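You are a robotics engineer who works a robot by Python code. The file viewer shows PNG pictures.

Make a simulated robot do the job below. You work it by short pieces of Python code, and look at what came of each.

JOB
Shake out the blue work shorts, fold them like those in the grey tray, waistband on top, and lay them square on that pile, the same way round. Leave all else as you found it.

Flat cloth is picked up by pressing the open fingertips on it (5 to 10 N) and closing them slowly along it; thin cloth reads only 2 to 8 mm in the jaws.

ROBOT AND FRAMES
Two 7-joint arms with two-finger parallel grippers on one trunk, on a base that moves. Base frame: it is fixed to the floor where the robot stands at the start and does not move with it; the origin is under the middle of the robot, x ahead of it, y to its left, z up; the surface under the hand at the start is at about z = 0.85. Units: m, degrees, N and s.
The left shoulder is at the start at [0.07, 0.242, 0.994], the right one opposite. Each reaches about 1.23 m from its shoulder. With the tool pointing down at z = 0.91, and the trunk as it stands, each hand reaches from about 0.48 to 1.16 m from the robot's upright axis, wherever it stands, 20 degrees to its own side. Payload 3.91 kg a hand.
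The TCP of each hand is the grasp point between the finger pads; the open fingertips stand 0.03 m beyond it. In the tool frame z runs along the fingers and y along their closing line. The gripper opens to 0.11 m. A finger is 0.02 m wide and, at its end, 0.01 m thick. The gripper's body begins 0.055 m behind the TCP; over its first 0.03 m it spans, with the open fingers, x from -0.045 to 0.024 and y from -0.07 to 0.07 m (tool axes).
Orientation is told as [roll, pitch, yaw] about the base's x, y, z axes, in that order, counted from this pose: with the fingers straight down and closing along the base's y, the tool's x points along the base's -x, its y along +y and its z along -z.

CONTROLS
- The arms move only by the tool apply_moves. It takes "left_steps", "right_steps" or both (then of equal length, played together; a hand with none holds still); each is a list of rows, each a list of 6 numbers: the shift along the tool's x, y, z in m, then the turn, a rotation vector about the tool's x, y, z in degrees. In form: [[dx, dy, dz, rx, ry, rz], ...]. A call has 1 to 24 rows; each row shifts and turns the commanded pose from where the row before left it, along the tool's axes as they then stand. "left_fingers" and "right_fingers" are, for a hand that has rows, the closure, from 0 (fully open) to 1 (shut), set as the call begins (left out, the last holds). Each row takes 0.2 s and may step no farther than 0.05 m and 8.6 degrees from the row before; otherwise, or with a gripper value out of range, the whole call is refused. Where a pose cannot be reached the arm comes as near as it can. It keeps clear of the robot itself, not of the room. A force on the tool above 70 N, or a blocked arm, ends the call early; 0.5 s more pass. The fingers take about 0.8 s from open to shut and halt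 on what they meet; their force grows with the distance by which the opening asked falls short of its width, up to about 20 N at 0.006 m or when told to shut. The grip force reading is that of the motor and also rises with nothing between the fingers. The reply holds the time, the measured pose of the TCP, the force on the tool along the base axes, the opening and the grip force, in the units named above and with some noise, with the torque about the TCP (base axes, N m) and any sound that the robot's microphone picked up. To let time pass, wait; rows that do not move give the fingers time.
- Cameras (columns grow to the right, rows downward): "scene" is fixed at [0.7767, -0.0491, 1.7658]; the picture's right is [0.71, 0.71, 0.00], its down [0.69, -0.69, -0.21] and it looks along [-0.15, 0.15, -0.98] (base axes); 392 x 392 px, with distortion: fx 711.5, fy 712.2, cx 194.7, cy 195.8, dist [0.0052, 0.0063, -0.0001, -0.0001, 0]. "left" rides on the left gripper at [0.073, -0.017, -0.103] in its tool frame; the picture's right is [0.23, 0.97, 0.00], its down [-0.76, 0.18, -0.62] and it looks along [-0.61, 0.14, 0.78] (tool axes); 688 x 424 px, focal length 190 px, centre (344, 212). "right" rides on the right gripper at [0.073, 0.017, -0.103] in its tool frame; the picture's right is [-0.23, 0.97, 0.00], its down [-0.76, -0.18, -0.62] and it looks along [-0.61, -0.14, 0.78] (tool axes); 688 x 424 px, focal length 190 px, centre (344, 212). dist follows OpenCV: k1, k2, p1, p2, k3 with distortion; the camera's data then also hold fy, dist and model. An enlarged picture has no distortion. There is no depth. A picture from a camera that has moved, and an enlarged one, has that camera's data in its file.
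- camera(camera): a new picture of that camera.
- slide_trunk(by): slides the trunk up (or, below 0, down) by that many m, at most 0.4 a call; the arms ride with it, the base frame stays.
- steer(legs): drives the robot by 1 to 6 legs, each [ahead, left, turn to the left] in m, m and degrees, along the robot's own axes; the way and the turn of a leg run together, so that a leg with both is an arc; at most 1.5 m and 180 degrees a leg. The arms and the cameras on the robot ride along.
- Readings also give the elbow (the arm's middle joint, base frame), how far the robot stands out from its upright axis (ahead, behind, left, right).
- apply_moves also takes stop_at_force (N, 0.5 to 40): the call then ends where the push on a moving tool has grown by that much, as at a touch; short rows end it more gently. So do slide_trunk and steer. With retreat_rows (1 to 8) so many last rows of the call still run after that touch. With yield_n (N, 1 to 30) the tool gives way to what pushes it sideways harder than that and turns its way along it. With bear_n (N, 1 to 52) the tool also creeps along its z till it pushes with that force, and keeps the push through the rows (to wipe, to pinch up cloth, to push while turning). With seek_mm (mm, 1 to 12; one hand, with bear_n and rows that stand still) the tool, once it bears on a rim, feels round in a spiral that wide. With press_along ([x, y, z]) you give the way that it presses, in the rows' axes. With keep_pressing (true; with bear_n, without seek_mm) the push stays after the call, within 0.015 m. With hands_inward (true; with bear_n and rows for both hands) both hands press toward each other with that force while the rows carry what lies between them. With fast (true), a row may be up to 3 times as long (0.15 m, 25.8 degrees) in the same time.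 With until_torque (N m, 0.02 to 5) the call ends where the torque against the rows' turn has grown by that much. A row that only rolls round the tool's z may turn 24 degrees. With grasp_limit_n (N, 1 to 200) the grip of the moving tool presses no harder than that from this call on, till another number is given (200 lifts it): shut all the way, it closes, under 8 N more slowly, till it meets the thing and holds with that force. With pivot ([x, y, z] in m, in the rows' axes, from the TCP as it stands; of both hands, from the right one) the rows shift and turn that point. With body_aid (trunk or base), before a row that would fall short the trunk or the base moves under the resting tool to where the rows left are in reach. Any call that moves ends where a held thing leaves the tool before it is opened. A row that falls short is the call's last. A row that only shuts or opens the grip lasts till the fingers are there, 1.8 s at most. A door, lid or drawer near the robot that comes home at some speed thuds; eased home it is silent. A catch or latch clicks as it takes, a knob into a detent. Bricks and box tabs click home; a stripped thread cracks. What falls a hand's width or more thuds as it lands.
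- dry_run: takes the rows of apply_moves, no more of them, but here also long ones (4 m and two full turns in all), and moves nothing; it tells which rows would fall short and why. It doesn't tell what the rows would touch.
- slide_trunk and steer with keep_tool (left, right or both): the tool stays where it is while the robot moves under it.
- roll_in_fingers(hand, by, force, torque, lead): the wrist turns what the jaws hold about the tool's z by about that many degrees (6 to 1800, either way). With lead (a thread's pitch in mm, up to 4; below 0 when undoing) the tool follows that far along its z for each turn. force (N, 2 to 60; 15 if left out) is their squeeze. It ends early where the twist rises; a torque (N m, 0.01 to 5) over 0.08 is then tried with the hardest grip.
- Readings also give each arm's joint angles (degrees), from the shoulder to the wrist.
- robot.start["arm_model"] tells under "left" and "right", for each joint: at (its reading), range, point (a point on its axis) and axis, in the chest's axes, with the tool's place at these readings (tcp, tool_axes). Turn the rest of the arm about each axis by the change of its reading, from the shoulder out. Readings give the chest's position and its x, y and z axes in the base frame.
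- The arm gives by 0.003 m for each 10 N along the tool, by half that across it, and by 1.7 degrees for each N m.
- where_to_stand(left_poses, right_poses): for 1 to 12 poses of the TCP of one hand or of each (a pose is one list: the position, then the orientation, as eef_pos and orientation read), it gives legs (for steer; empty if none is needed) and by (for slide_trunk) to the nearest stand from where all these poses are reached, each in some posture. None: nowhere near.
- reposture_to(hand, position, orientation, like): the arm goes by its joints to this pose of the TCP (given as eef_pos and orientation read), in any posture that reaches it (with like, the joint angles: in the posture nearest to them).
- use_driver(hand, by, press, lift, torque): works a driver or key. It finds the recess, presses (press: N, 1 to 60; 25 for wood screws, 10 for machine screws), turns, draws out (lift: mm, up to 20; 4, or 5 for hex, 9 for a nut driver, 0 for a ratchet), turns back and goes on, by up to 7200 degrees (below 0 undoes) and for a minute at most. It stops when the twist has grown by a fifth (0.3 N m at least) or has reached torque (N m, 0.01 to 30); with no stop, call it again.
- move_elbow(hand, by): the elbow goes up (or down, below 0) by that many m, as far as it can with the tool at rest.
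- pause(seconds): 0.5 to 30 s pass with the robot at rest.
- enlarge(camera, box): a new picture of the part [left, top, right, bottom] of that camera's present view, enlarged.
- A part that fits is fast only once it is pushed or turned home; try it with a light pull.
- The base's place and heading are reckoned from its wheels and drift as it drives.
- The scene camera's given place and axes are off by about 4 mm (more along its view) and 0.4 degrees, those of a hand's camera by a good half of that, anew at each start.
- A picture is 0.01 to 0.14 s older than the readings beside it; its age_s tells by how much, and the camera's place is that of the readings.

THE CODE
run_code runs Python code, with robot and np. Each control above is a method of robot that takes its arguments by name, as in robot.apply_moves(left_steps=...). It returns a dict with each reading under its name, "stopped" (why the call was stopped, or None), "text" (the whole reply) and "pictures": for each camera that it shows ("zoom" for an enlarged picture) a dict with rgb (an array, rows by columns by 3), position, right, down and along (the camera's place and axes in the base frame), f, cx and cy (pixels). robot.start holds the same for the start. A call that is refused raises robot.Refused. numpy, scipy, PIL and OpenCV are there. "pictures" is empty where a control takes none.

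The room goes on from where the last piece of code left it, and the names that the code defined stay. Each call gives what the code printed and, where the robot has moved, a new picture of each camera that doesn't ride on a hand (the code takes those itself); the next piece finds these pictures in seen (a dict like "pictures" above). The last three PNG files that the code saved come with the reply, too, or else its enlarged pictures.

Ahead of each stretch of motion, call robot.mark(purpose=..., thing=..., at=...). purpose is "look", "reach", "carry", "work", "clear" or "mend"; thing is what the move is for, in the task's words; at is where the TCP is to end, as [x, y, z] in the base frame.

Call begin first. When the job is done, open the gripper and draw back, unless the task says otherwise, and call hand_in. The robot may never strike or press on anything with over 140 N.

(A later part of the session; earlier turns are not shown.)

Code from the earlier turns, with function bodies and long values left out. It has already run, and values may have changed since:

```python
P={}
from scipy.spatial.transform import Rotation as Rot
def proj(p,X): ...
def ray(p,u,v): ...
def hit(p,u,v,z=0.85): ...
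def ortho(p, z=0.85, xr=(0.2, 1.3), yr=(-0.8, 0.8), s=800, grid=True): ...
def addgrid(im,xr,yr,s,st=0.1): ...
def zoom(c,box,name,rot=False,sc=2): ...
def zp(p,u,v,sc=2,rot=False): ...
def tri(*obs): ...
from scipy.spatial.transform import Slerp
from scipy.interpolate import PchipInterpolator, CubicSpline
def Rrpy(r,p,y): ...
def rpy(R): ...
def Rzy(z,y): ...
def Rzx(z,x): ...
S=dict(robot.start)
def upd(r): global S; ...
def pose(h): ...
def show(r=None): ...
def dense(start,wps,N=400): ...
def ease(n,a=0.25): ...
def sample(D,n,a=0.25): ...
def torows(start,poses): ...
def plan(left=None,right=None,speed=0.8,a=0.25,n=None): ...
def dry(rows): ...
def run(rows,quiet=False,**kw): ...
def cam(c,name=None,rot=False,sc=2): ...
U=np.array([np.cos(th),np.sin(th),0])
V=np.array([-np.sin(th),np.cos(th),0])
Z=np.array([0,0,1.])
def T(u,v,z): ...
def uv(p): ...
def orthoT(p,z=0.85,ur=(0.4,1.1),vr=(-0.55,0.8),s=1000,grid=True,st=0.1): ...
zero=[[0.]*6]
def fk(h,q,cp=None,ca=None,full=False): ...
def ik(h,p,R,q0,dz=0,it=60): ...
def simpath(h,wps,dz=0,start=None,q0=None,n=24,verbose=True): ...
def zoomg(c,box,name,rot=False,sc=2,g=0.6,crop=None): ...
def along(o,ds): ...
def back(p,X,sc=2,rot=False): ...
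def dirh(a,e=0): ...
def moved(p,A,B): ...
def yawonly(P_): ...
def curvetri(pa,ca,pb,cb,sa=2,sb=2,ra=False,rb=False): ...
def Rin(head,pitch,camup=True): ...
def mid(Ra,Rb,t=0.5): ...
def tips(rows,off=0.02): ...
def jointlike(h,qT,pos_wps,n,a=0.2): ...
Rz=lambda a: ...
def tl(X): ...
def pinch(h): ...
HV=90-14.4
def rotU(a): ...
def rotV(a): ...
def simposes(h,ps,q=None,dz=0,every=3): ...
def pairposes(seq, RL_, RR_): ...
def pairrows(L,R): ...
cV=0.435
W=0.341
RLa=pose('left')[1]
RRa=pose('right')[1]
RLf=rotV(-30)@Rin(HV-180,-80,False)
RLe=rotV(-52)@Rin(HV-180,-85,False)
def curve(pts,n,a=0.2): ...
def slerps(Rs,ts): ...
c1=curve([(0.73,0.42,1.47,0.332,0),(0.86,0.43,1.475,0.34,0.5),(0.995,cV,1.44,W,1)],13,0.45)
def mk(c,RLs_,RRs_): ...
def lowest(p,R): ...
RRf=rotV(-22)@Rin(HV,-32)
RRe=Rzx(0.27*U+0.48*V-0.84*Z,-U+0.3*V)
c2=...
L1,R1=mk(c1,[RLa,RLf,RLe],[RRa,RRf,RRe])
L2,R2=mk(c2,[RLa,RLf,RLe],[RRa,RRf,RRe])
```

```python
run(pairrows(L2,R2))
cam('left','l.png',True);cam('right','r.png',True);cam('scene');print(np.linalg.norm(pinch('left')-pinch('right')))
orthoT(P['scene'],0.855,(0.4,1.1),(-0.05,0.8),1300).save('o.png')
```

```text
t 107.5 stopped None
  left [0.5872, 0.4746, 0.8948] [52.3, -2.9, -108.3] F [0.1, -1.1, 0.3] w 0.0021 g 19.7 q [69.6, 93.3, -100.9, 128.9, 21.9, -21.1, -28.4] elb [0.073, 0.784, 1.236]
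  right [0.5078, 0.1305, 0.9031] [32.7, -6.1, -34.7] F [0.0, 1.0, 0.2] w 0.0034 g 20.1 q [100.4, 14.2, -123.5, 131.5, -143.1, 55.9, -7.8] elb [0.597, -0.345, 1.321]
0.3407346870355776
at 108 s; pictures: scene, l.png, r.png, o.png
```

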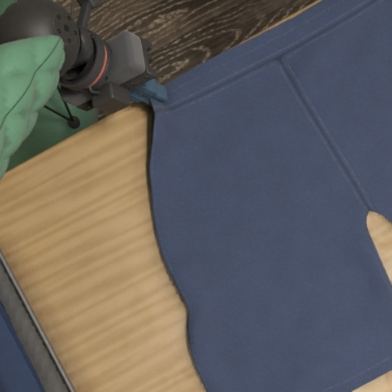

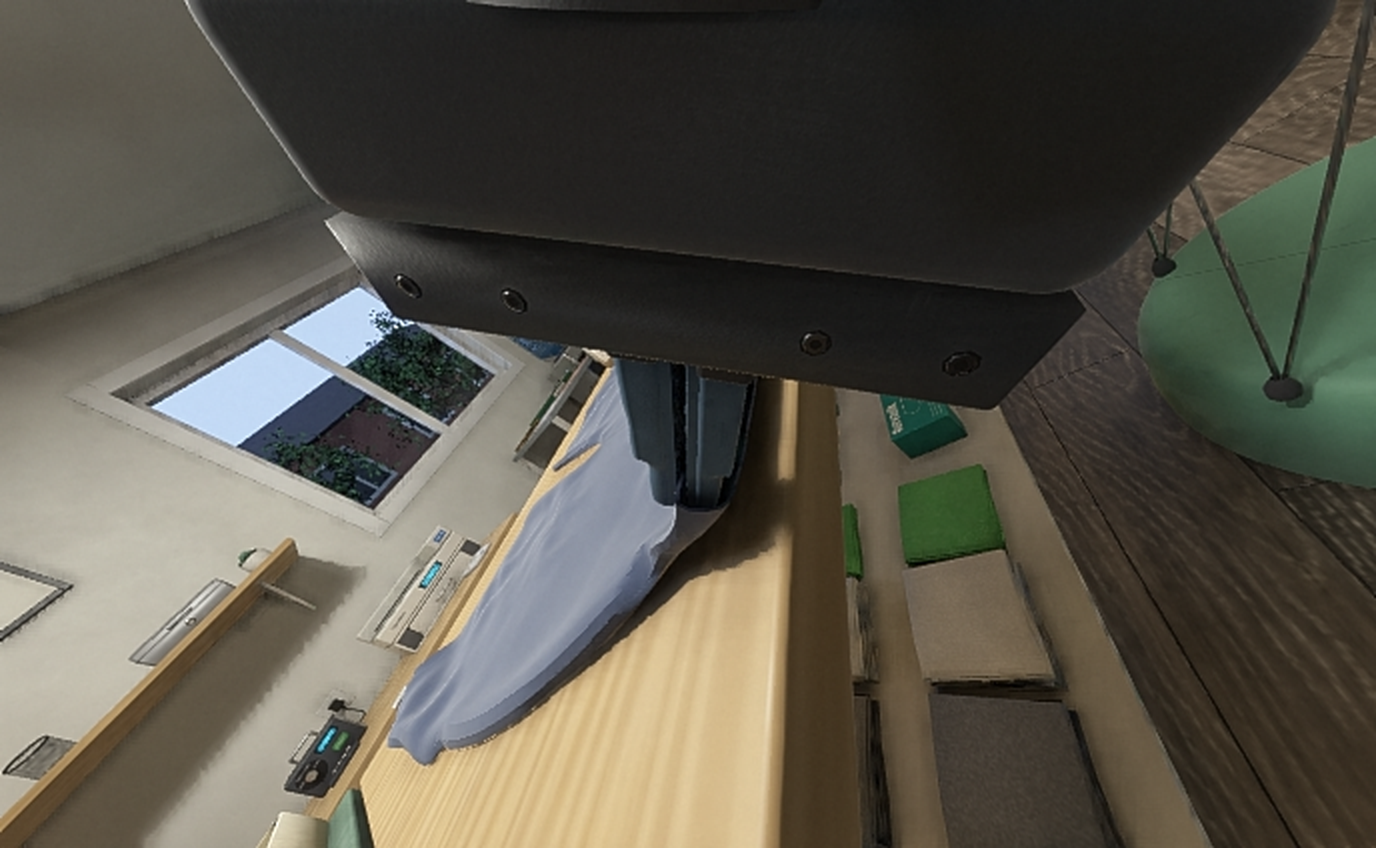

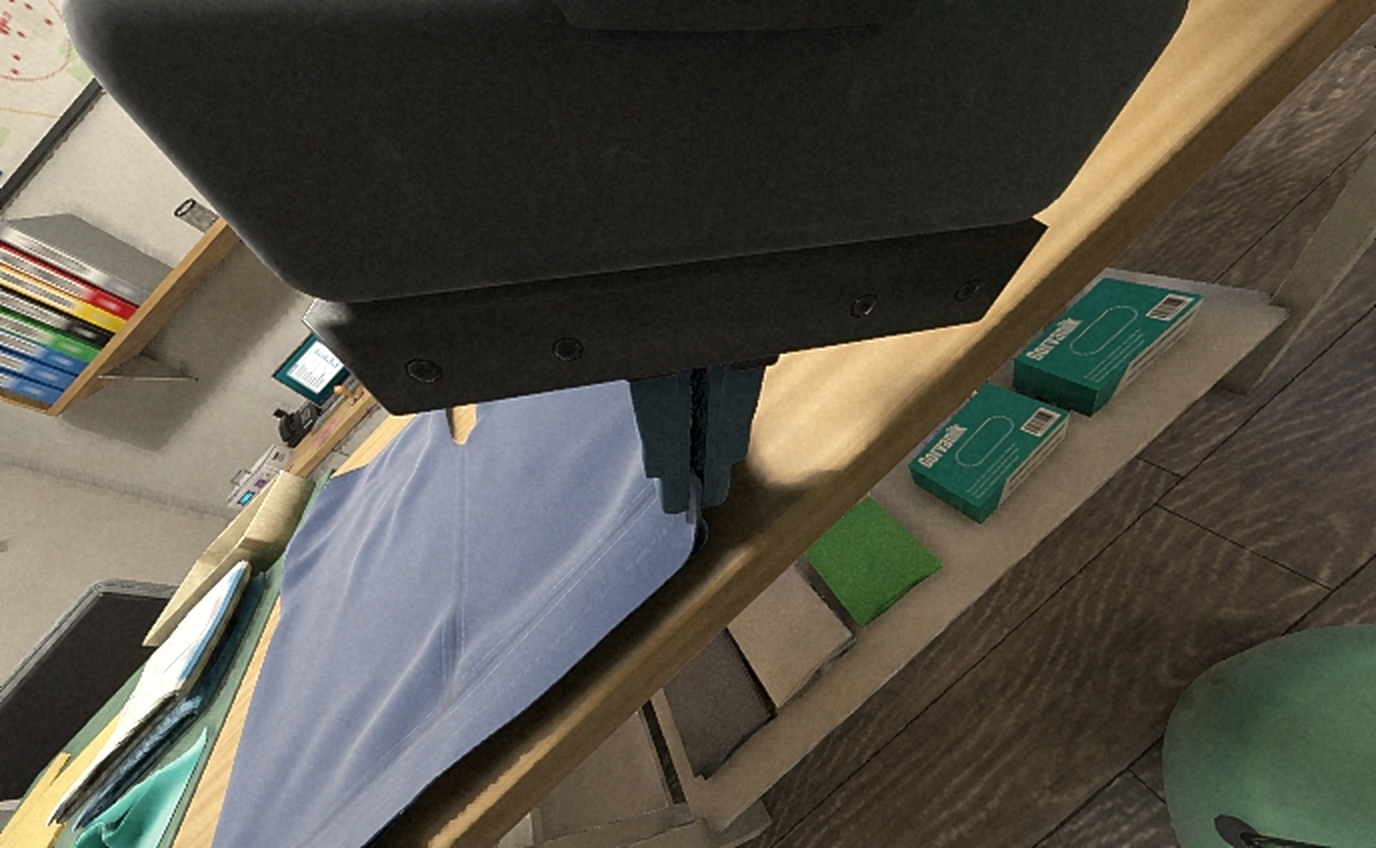

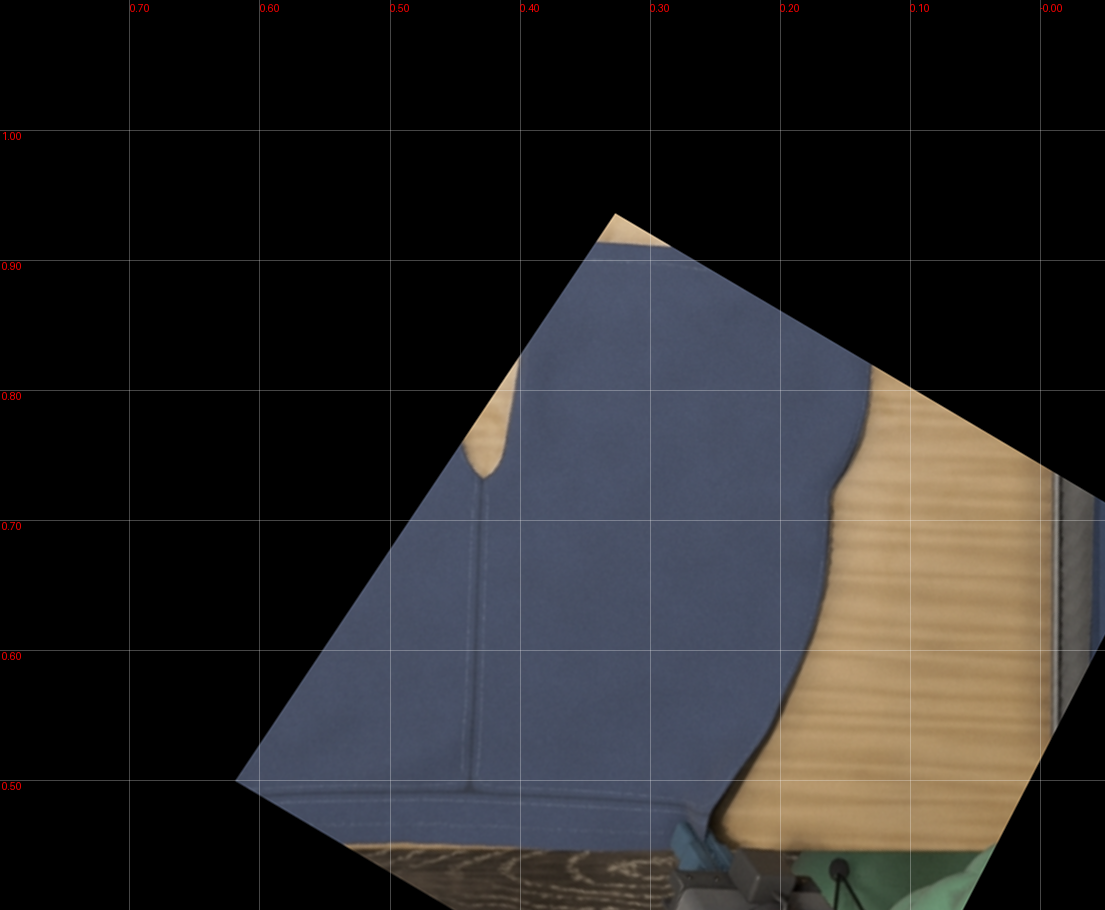

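```python
pl,Rl=pose('left')
Rd=Rrpy(0,0,-14.4)
robot.mark(purpose='clear',thing='waistband of the blue work shorts',at=(pl-0.05*Rl[:,2]).round(3).tolist())
rows=plan(left=[(pl-0.05*Rl[:,2]-0.005*Z,Rl)],n=4);rows['left_steps']=zero*2+rows['left_steps']
run(rows,left_fingers=0.85,quiet=True)
Lw=[(T(0.45,0.58,1.06),mid(Rl,Rd,0.35)),(T(0.68,0.40,1.2),Rd)]
simpath('left',Lw)
robot.mark(purpose='reach',thing='outer hem corner of the right leg',at=T(0.68,0.40,1.2).round(3).tolist())
run(plan(left=Lw,speed=0.9,a=0.2),left_fingers=0.5)
cam('left','l.png',True);cam('scene');flatL=P['left']
orthoT(P['left'],0.857,(0.4,1.1),(-0.05,0.8),1300).save('o.png')
```

```text
left err 0.0000 worst 0.0001 [107.  46. -96. 103. 102. -93.  42.] elb [0.45 0.61 1.35] wr [0.76 0.22 1.39]
t 113.5 stopped None
  left [0.7588, 0.2174, 1.1987] [0.2, 0.1, -14.4] F [0.4, -0.5, 0.0] w 0.055 g 0.0 q [94.7, 46.9, -79.4, 104.9, 96.2, -102.7, 44.6] elb [0.465, 0.612, 1.283]
  right [0.5075, 0.1302, 0.903] [32.7, -6.1, -34.7] F [-0.1, -0.3, 0.2] w 0.0034 g 19.8 q [100.4, 13.9, -123.2, 131.7, -143.0, 56.5, -7.6] elb [0.597, -0.343, 1.32]
at 114 s; pictures: scene, l.png, o.png
```

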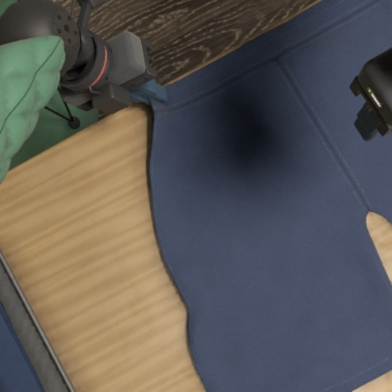

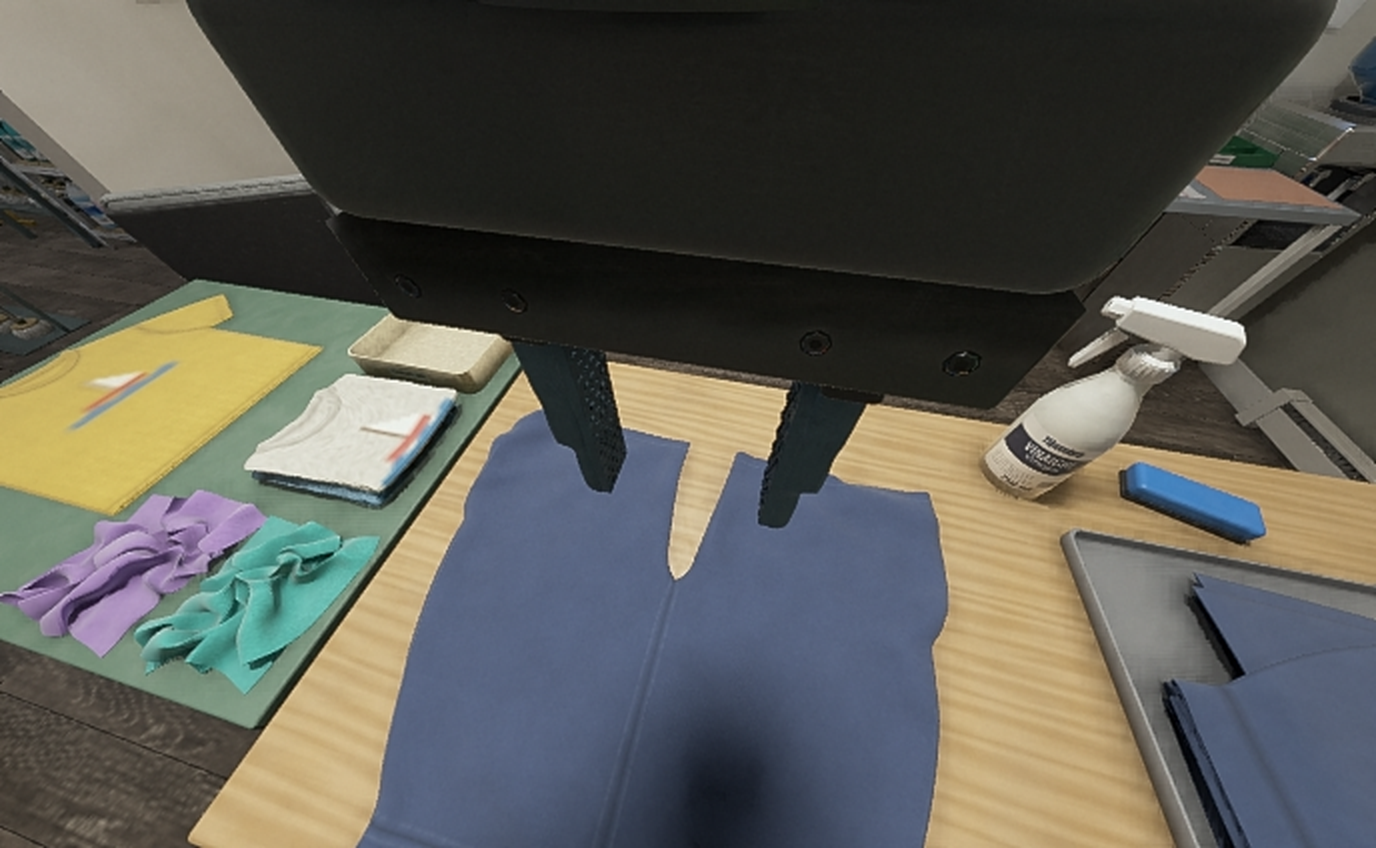

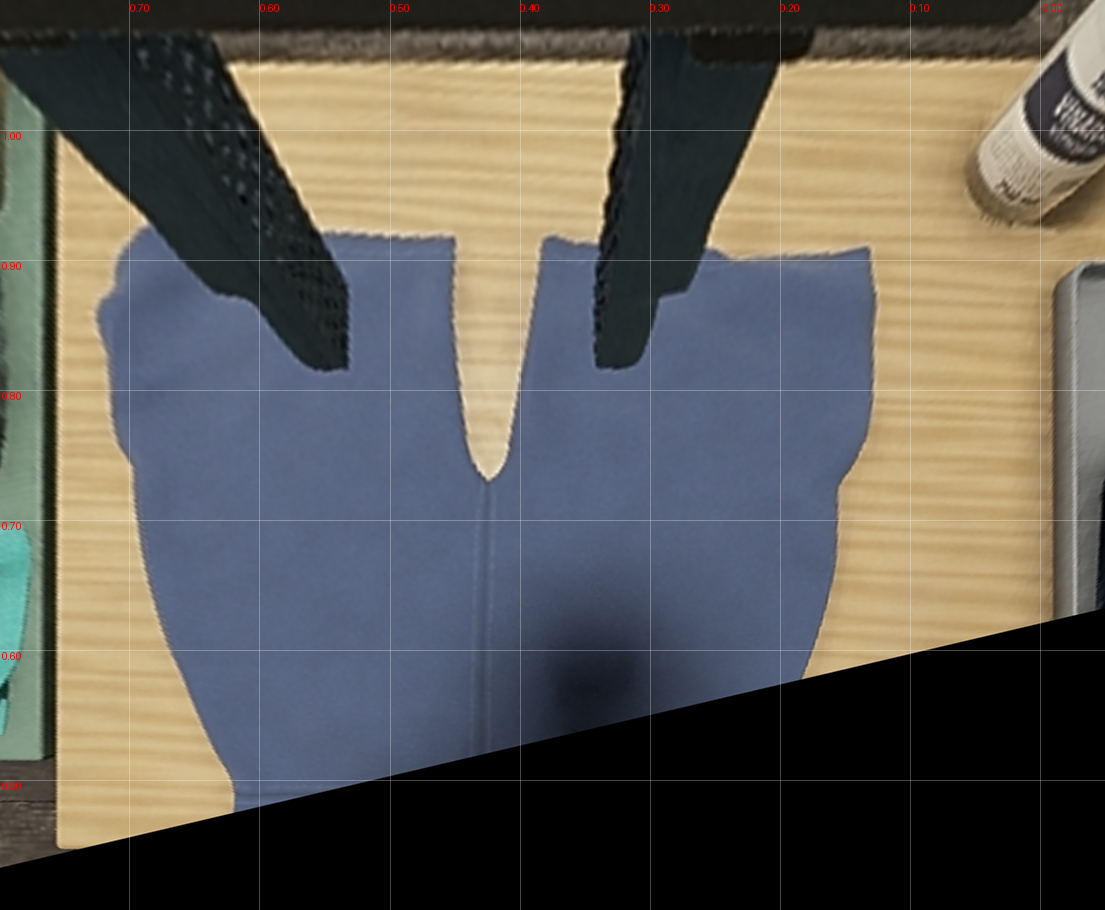

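```python
f1=zoomg('left',[390,150,480,230],'a.png',rot=True,g=0.9)
f2=zoomg('left',[195,80,300,200],'b.png',rot=True,g=0.9)
f3=zoomg('scene',[130,230,260,392],'c.png',g=0.7,sc=2.5)
```

```text
at 114 s; pictures: a.png, b.png, c.png
```

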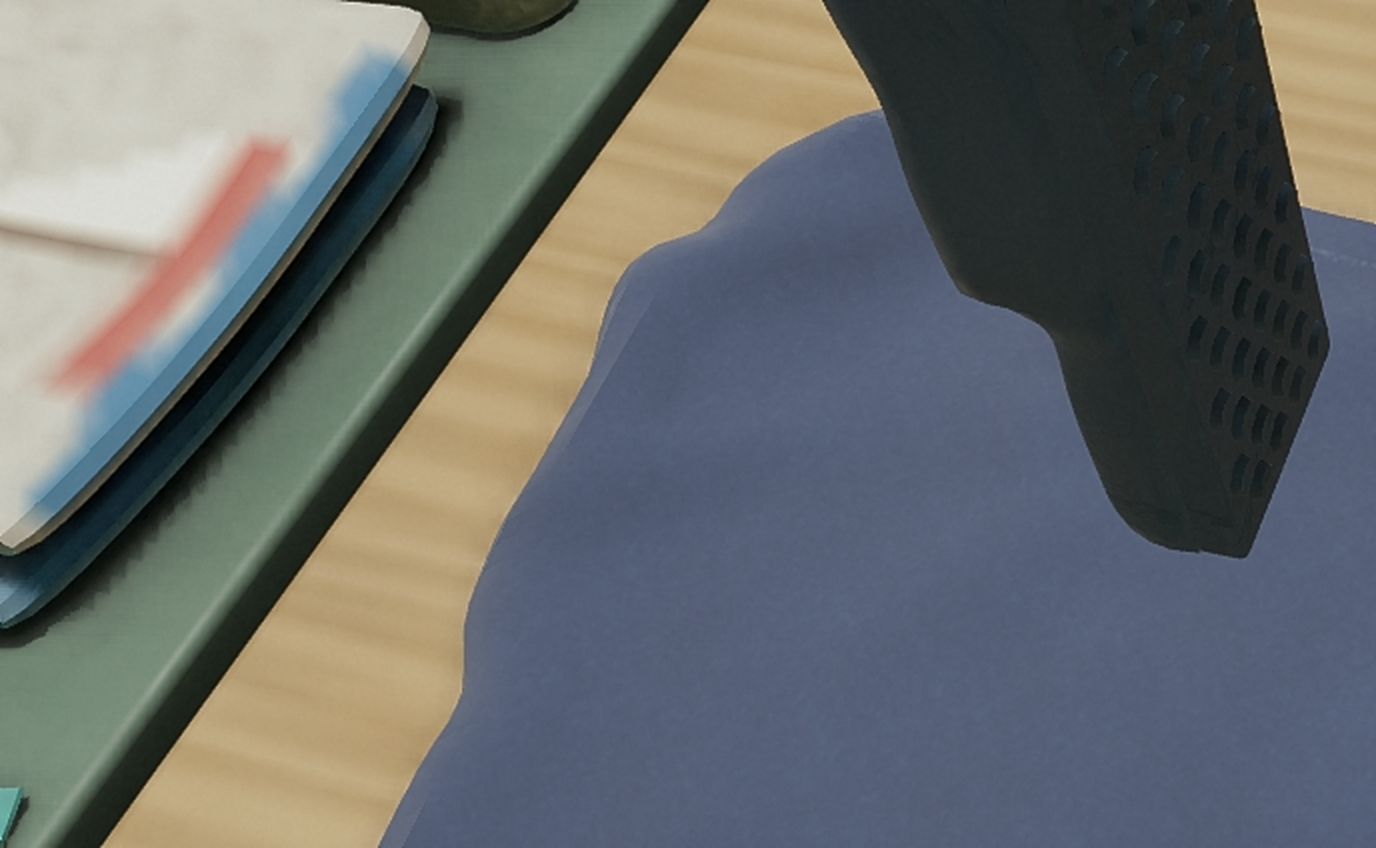

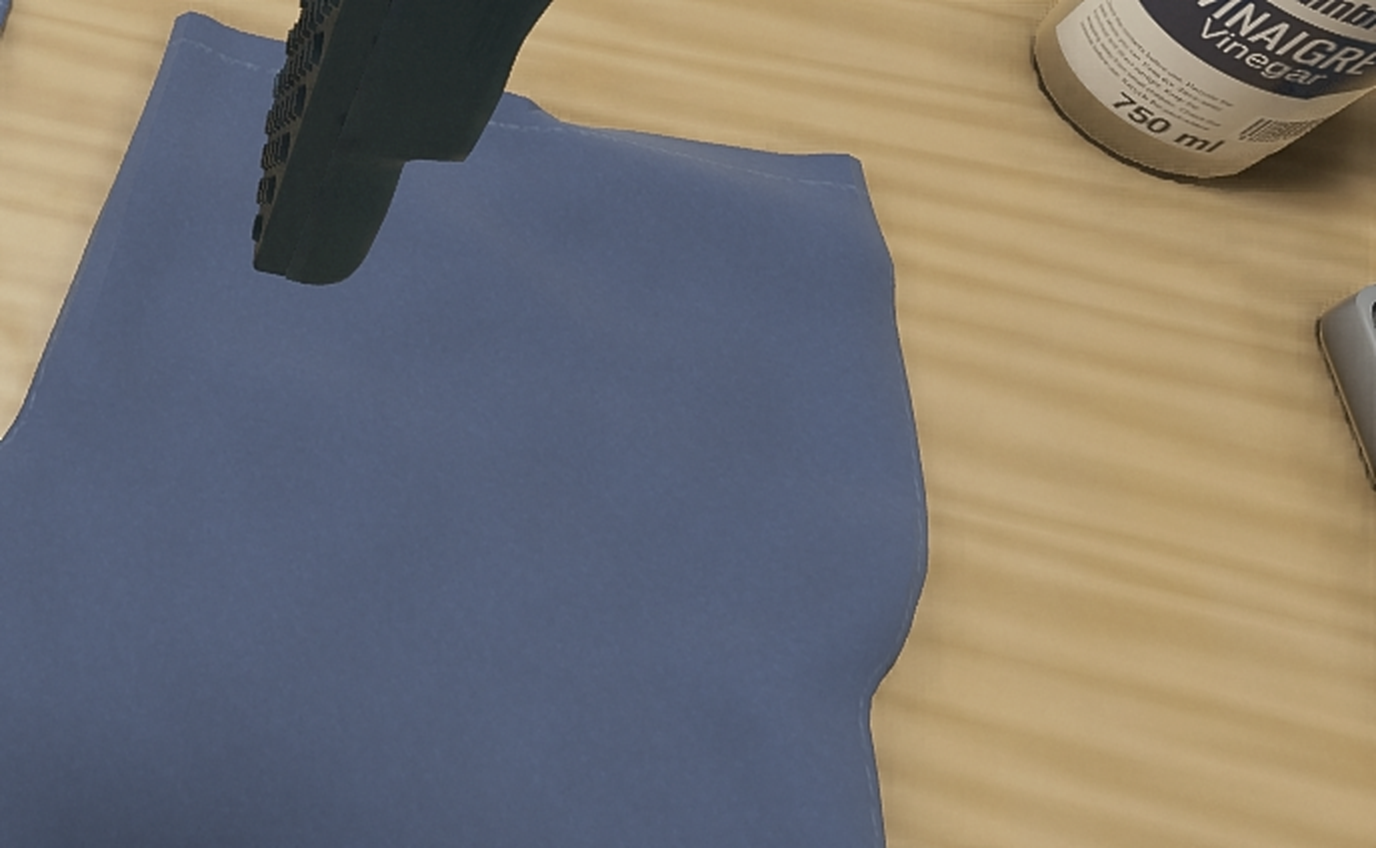

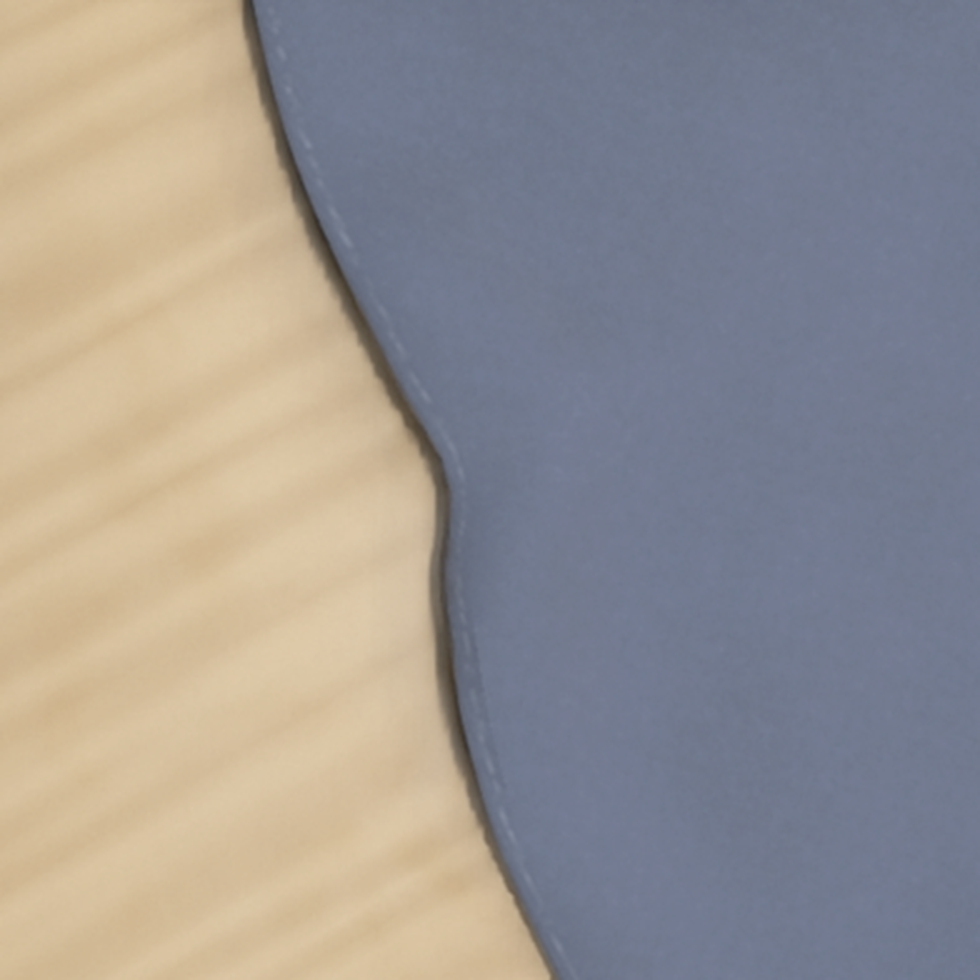

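```python
print(uv(hit(*zp(f2,860,158,2,True),z=0.856)),uv(hit(*zp(f2,893,268,2,True),z=0.856)))
gH=T(0.889,0.147,0.893)
Lw=[(T(0.85,0.19,1.0),Rd),(T(0.887,0.149,0.925),Rd),(gH,Rd)]
simpath('left',Lw)
rows=plan(left=Lw,speed=0.75,a=0.3);dry(rows)
# clearance between the two arms' links
def segd(a,b,c,d):
    t=np.linspace(0,1,25)[:,None];A=a+(b-a)*t;B=c+(d-c)*t
    return np.linalg.norm(A[:,None]-B[None],axis=2).min()
def armsd(qL,qR,dz=0):
    cp=np.array(S['chest position'])+[0,0,dz]
    pL_,_,A,_=fk('left',qL,cp,full=True);pR_,_,B,_=fk('right',qR,cp,full=True)
    A=[A[1],A[3],A[5],pL_];B=[B[1],B[3],B[5],pR_]
    return min(segd(A[i],A[i+1],B[j],B[j+1]) for i in range(3) for j in range(3))
q,_=simpath('left',Lw);print(armsd(q,S['right_joint angles']))
```

```text
[0.9115 0.1299 0.856 ] [0.8687 0.1253 0.856 ]
left err 0.0000 worst 0.0001 [  85.   12. -100.   69.   89.  -78.   44.] elb [0.61 0.32 1.19] wr [ 0.9  -0.08  1.08]
n 18 every row is in reach
left err 0.0000 worst 0.0001 [  85.   12. -100.   69.   89.  -78.   44.] elb [0.61 0.32 1.19] wr [ 0.9  -0.08  1.08]
0.2736980971261105
at 114 s; pictures: scene
```

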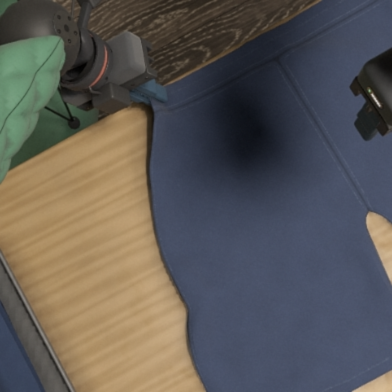

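```python
robot.mark(purpose='reach',thing='outer hem corner of the right leg',at=gH.round(3).tolist())
run(rows)
r=upd(robot.apply_moves(left_steps=zero*3,bear_n=7));show(r);print(r['text'][:300])
cam('left','l.png',True)
```

```text
t 118.5 stopped None
  left [0.8988, -0.0783, 0.8923] [0.2, 0.2, -14.4] F [0.3, -0.5, -0.2] w 0.055 g 0.1 q [79.2, 12.7, -89.5, 70.7, 80.1, -84.8, 44.2] elb [0.596, 0.325, 1.144]
  right [0.508, 0.1293, 0.9032] [32.8, -6.0, -34.7] F [-0.2, 0.1, 0.2] w 0.0034 g 19.7 q [100.4, 13.8, -123.2, 131.7, -143.0, 56.7, -7.5] elb [0.598, -0.341, 1.321]
t 119.4 stopped None
  left [0.8979, -0.0783, 0.8842] [0.2, 0.2, -14.4] F [0.3, -0.4, 0.1] w 0.055 g 0.0 q [78.7, 12.6, -89.6, 70.6, 79.7, -84.4, 44.1] elb [0.595, 0.324, 1.14]
  right [0.508, 0.1293, 0.9032] [32.8, -6.0, -34.7] F [0.0, 0.1, 0.2] w 0.0034 g 20.2 q [100.4, 13.8, -123.2, 131.7, -143.0, 56.7, -7.5] elb [0.598, -0.341, 1.321]
t: 119.4
left_eef_pos: [0.8979, -0.0783, 0.8842]
left_orientation: [0.2, 0.2, -14.4]
left_wrist_force: [0.3, -0.4, 0.1]
left_mean force: [0.23, -0.54, -0.11]
left_torque: [0.07, 0.03, 0.0]
left_gripper_width: 0.055
left_grip_force: 0.0
left_joint angles: [78.7, 12.6, -89.6, 70.6, 79.7, -84.4, 44.1]
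at 119 s; pictures: scene, l.png
```

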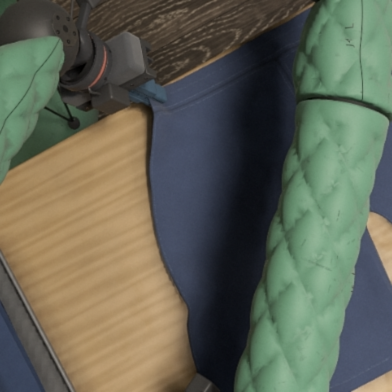

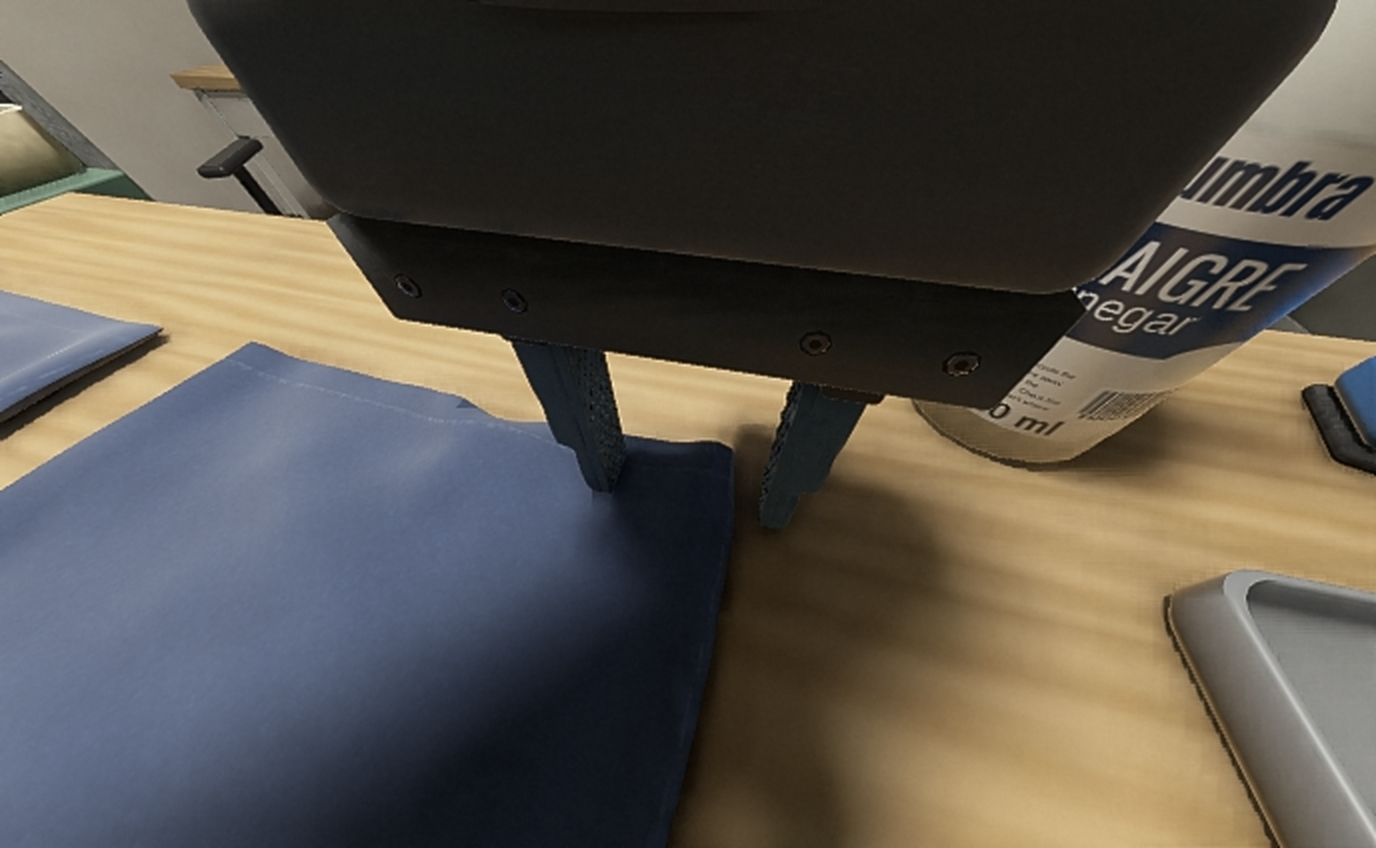

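```python
r=upd(robot.apply_moves(left_steps=zero*5,bear_n=7));show(r);print(r.get('left_mean force'))
g1=zoomg('left',[270,130,410,220],'a.png',rot=True,g=0.7)
```

```text
t 120.6 stopped None
  left [0.8981, -0.0782, 0.8826] [0.6, 0.1, -14.3] F [-0.4, -0.2, 7.6] w 0.055 g 0.3 q [78.6, 12.4, -89.7, 70.3, 79.3, -84.4, 44.1] elb [0.596, 0.323, 1.139]
  right [0.5078, 0.1293, 0.9031] [32.7, -6.0, -34.7] F [-0.1, 0.0, 0.2] w 0.0034 g 19.9 q [100.3, 13.8, -123.2, 131.6, -143.0, 56.6, -7.6] elb [0.598, -0.341, 1.32]
[-0.06, -0.39, 5.79]
at 121 s; pictures: scene, a.png
```

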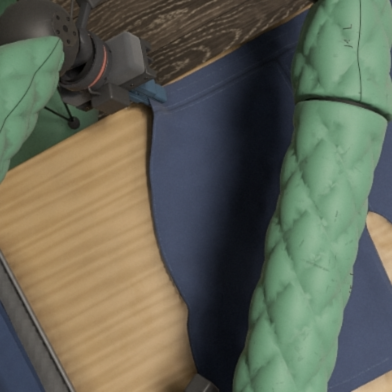

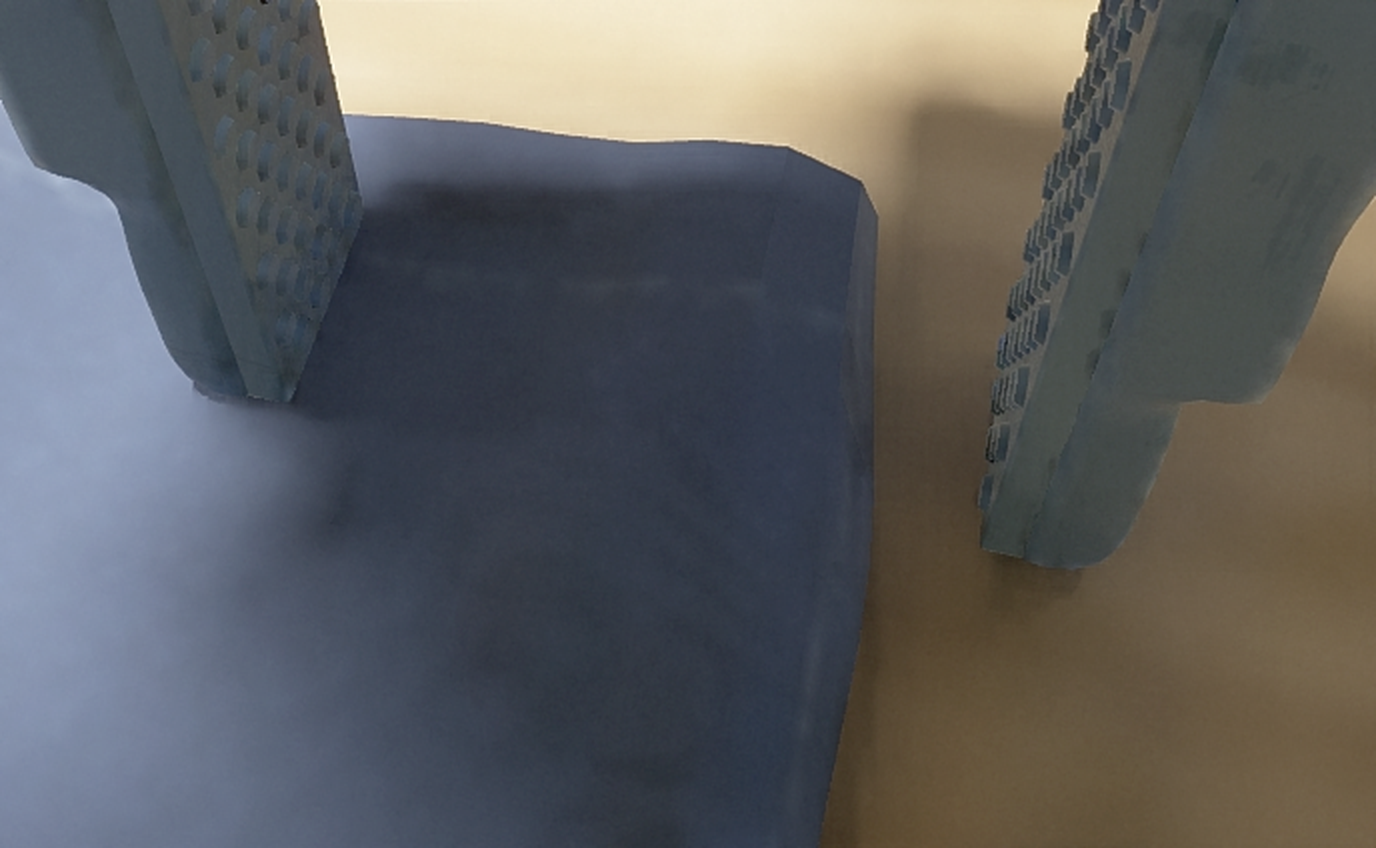

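```python
r=upd(robot.apply_moves(left_steps=zero*7,bear_n=7,left_fingers=1.0,grasp_limit_n=20));show(r)
g2=zoomg('left',[270,130,410,220],'a.png',rot=True,g=0.7);cam('left','l.png',True)
```

```text
t 123.0 stopped None
  left [0.8984, -0.078, 0.883] [0.1, -0.2, -14.3] F [-0.8, 0.1, 7.5] w 0.0109 g 18.7 q [78.4, 12.7, -89.4, 70.6, 79.2, -84.1, 44.1] elb [0.595, 0.325, 1.137]
  right [0.5078, 0.1293, 0.9033] [32.7, -6.0, -34.7] F [-0.2, -0.2, 0.2] w 0.0034 g 20.2 q [100.4, 13.8, -123.2, 131.6, -142.9, 56.6, -7.6] elb [0.5981, -0.341, 1.321]
at 123 s; pictures: scene, a.png, l.png
```

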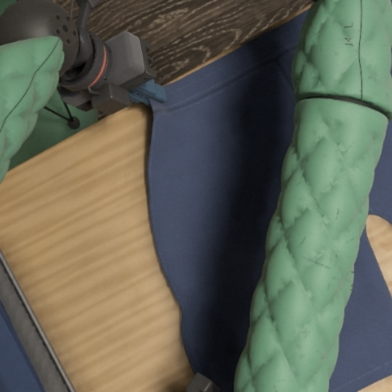

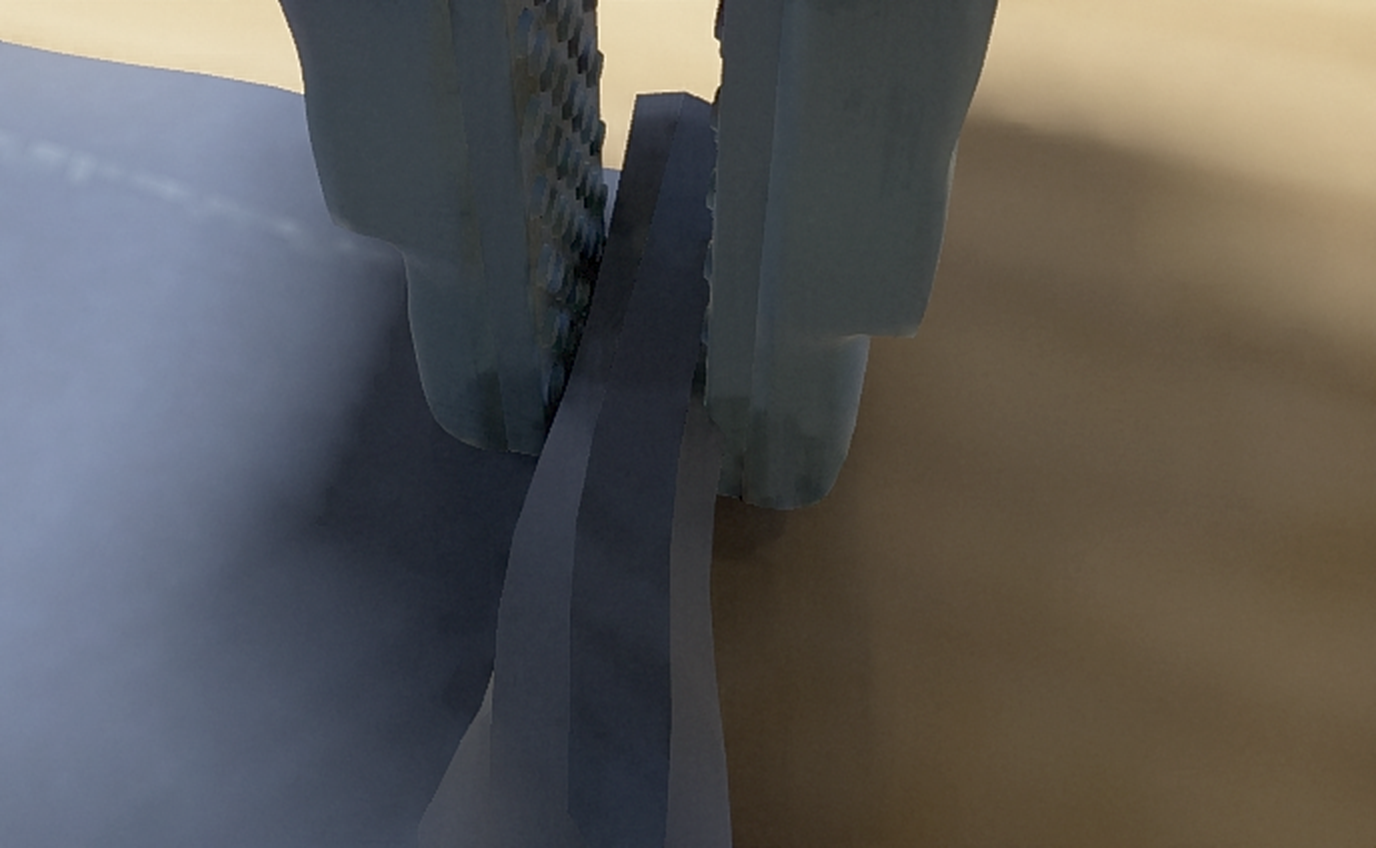

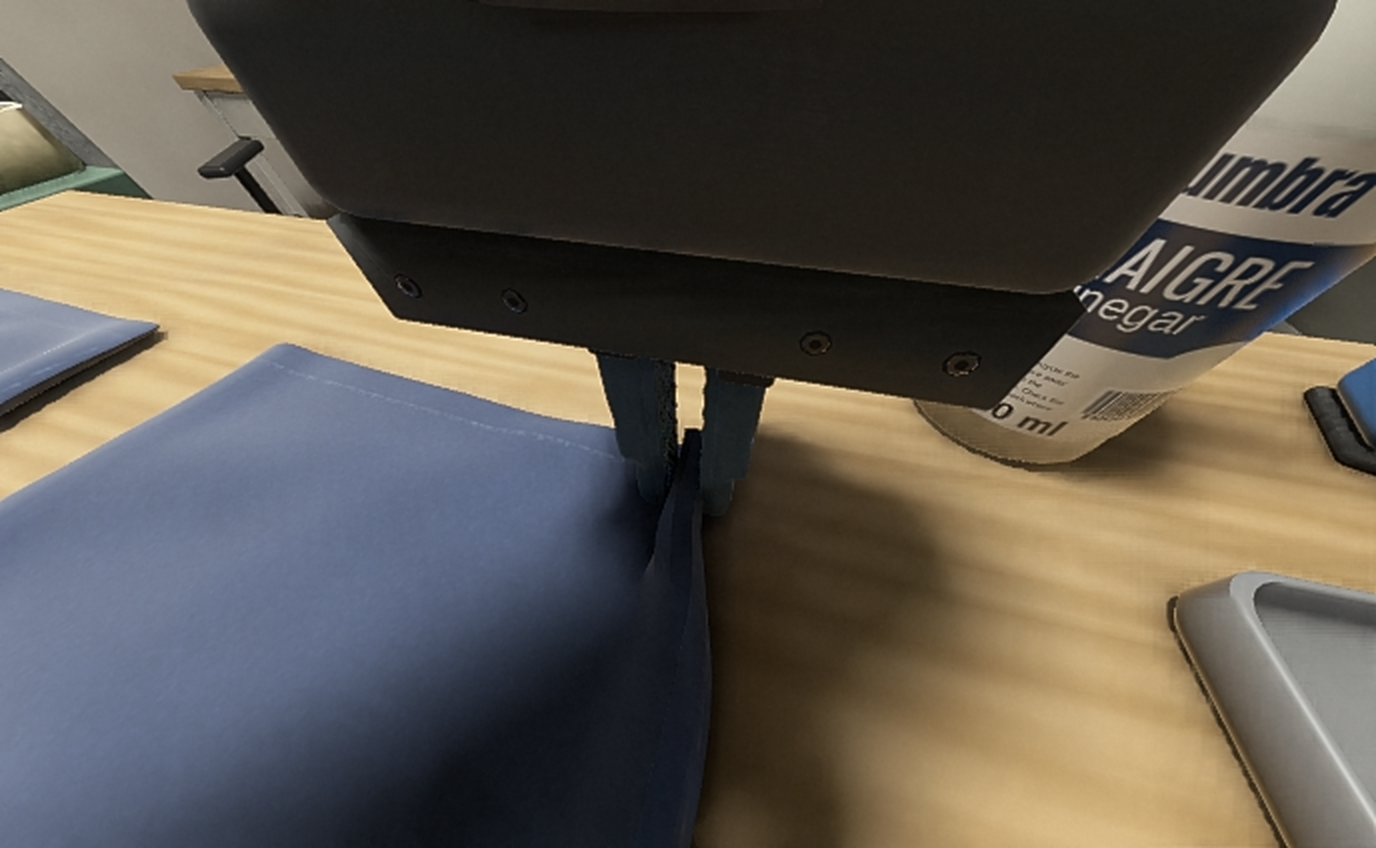

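```python
def tip(h,o=0.03): p,R=pose(h);return p+o*R[:,2]
tl0,tr0=uv(tip('left')),uv(tip('right'));print(tl0,tr0)
RL0,RR0=pose('left')[1],pose('right')[1]
RLend=rotU(-22)@rotV(-18)@Rd
RRend=rotU(-15)@rotV(-10)@Rrpy(0,0,-14.4)
print(uv(RLend[:,2]),uv(RRend[:,2]))
def arc(a,b,h,t):
    # t 0..1; fuller than a triangle, inside the half circle
    th=np.pi*t;s=(1-np.cos(th))/2*0.6+0.4*t
    p=a+(b-a)*s;p[2]=a[2]+(b[2]-a[2])*s+h*np.sin(th);return p
def foldposes(n,bl,br,hl=0.22,hr=0.135):
    L=[];R=[]
    for t in ease(n,0.2):
        a=arc(tl0.copy(),np.array(bl),hl,t);b=arc(tr0.copy(),np.array(br),hr,t)
        s=np.clip((t-0.15)/0.85,0,1)
        Ra=mid(RL0,RLend,s);Rb=mid(RR0,RRend,min(t,1))
        L.append((T(*a)-0.03*Ra[:,2],Ra));R.append((T(*b)-0.03*Rb[:,2],Rb))
    return L,R
L,R=foldposes(24,(0.910,0.667,0.885),(0.472,0.598,0.878))
qL=S['left_joint angles'];qR=S['right_joint angles']
for i,((a,Ra),(b,Rb)) in enumerate(zip(L,R)):
    qL,e1,A=ik('left',a,Ra,qL);qR,e2,B=ik('right',b,Rb,qR)
    ta=uv(a+.03*Ra[:,2]);tb=uv(b+.03*Rb[:,2])
    if i%2:print(i,ta.round(3),tb.round(3),'sep %.3f'%np.linalg.norm(ta-tb),'rL %.3f rR %.3f'%(np.hypot(ta[1]-0.419,ta[2]-0.855),np.hypot(tb[1]-0.437,tb[2]-0.855)),'%.3f %.3f'%(e1,e2),'d %.3f'%armsd(qL,qR),uv(A[3]).round(2),uv(B[3]).round(2),qR.round(0))
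print(qL)
rows=pairrows(L,R);print(np.linalg.norm(np.array(rows['left_steps'])[:,:3],axis=1).max());dry(rows)
```

```text
[0.8897 0.1479 0.853 ] [0.4678 0.2658 0.8782]
[ 0.309  -0.3563 -0.8818] [ 0.1736 -0.2549 -0.9513]
1 [0.89  0.153 0.868] [0.468 0.269 0.887] sep 0.438 rL 0.267 rR 0.171 0.000 0.000 d 0.258 [0.5  0.46 1.14] [ 0.67 -0.2   1.3 ] [  98.   15. -120.  130. -139.   58.  -13.]
3 [0.891 0.172 0.914] [0.468 0.281 0.914] sep 0.437 rL 0.254 rR 0.167 0.000 0.000 d 0.246 [0.5  0.48 1.17] [ 0.67 -0.18  1.33] [ 101.   14. -117.  129. -131.   58.  -18.]
5 [0.892 0.213 0.979] [0.468 0.308 0.953] sep 0.435 rL 0.241 rR 0.162 0.000 0.000 d 0.227 [0.49 0.51 1.22] [ 0.66 -0.15  1.37] [ 105.   11. -114.  126. -118.   59.  -25.]
7 [0.894 0.269 1.035] [0.469 0.344 0.985] sep 0.435 rL 0.234 rR 0.160 0.000 0.000 d 0.209 [0.46 0.55 1.24] [ 0.64 -0.12  1.39] [ 108.    7. -111.  121. -107.   61.  -33.]
9 [0.897 0.336 1.073] [0.469 0.386 1.006] sep 0.436 rL 0.233 rR 0.159 0.000 0.000 d 0.192 [0.43 0.59 1.26] [ 0.63 -0.07  1.4 ] [ 108.    2. -108.  114.  -98.   64.  -41.]
11 [0.9   0.407 1.089] [0.47  0.432 1.013] sep 0.437 rL 0.234 rR 0.158 0.000 0.000 d 0.175 [0.41 0.62 1.26] [ 0.62 -0.03  1.39] [ 107.   -3. -106.  106.  -92.   69.  -48.]
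13 [0.903 0.479 1.082] [0.47  0.478 1.006] sep 0.439 rL 0.235 rR 0.156 0.000 0.000 d 0.159 [0.38 0.65 1.25] [0.6  0.02 1.36] [ 104.   -8. -104.   97.  -89.   75.  -55.]
15 [0.905 0.546 1.052] [0.471 0.52  0.985] sep 0.440 rL 0.234 rR 0.155 0.000 0.000 d 0.129 [0.36 0.66 1.23] [0.59 0.07 1.31] [  98.  -13. -102.   87.  -90.   83.  -61.]
17 [0.907 0.602 1.003] [0.472 0.556 0.953] sep 0.441 rL 0.235 rR 0.154 0.000 0.000 d 0.094 [0.35 0.67 1.2 ] [0.57 0.1  1.24] [ 90. -18. -99.  78. -95.  91. -67.]
19 [0.909 0.643 0.943] [0.472 0.583 0.914] sep 0.442 rL 0.241 rR 0.157 0.000 0.000 d 0.061 [0.35 0.67 1.17] [0.54 0.14 1.17] [  81.  -23.  -95.   68. -104.   99.  -74.]
21 [0.91  0.662 0.9  ] [0.472 0.595 0.887] sep 0.443 rL 0.247 rR 0.161 0.000 0.038 d 0.063 [0.35 0.66 1.14] [0.52 0.14 1.11] [  74.  -23.  -90.   63. -113.  105.  -79.]
23 [0.91  0.667 0.885] [0.472 0.598 0.878] sep 0.443 rL 0.250 rR 0.163 0.000 0.052 d 0.064 [0.35 0.66 1.13] [0.52 0.13 1.1 ] [  73.  -23.  -90.   61. -114.  106.  -81.]
[ 74.29001469  38.5179405  -76.12024983  47.96844616 102.70099601
 -69.40504486  -7.97346609]
0.040485112233192115
n 24 right hand would fall short: row 21, 22, 23 (row 21: the arm would meet the robot's body; short by 0.018 m and 2.0 degrees; no clear posture reaches the last pose from here; it does with the base 0.071 m ahead and 0.071 to the left and the trunk moved by 0.15; with body_aid the robot looks for a place from which the rows are in reach)
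at 123 s; pictures: scene
```

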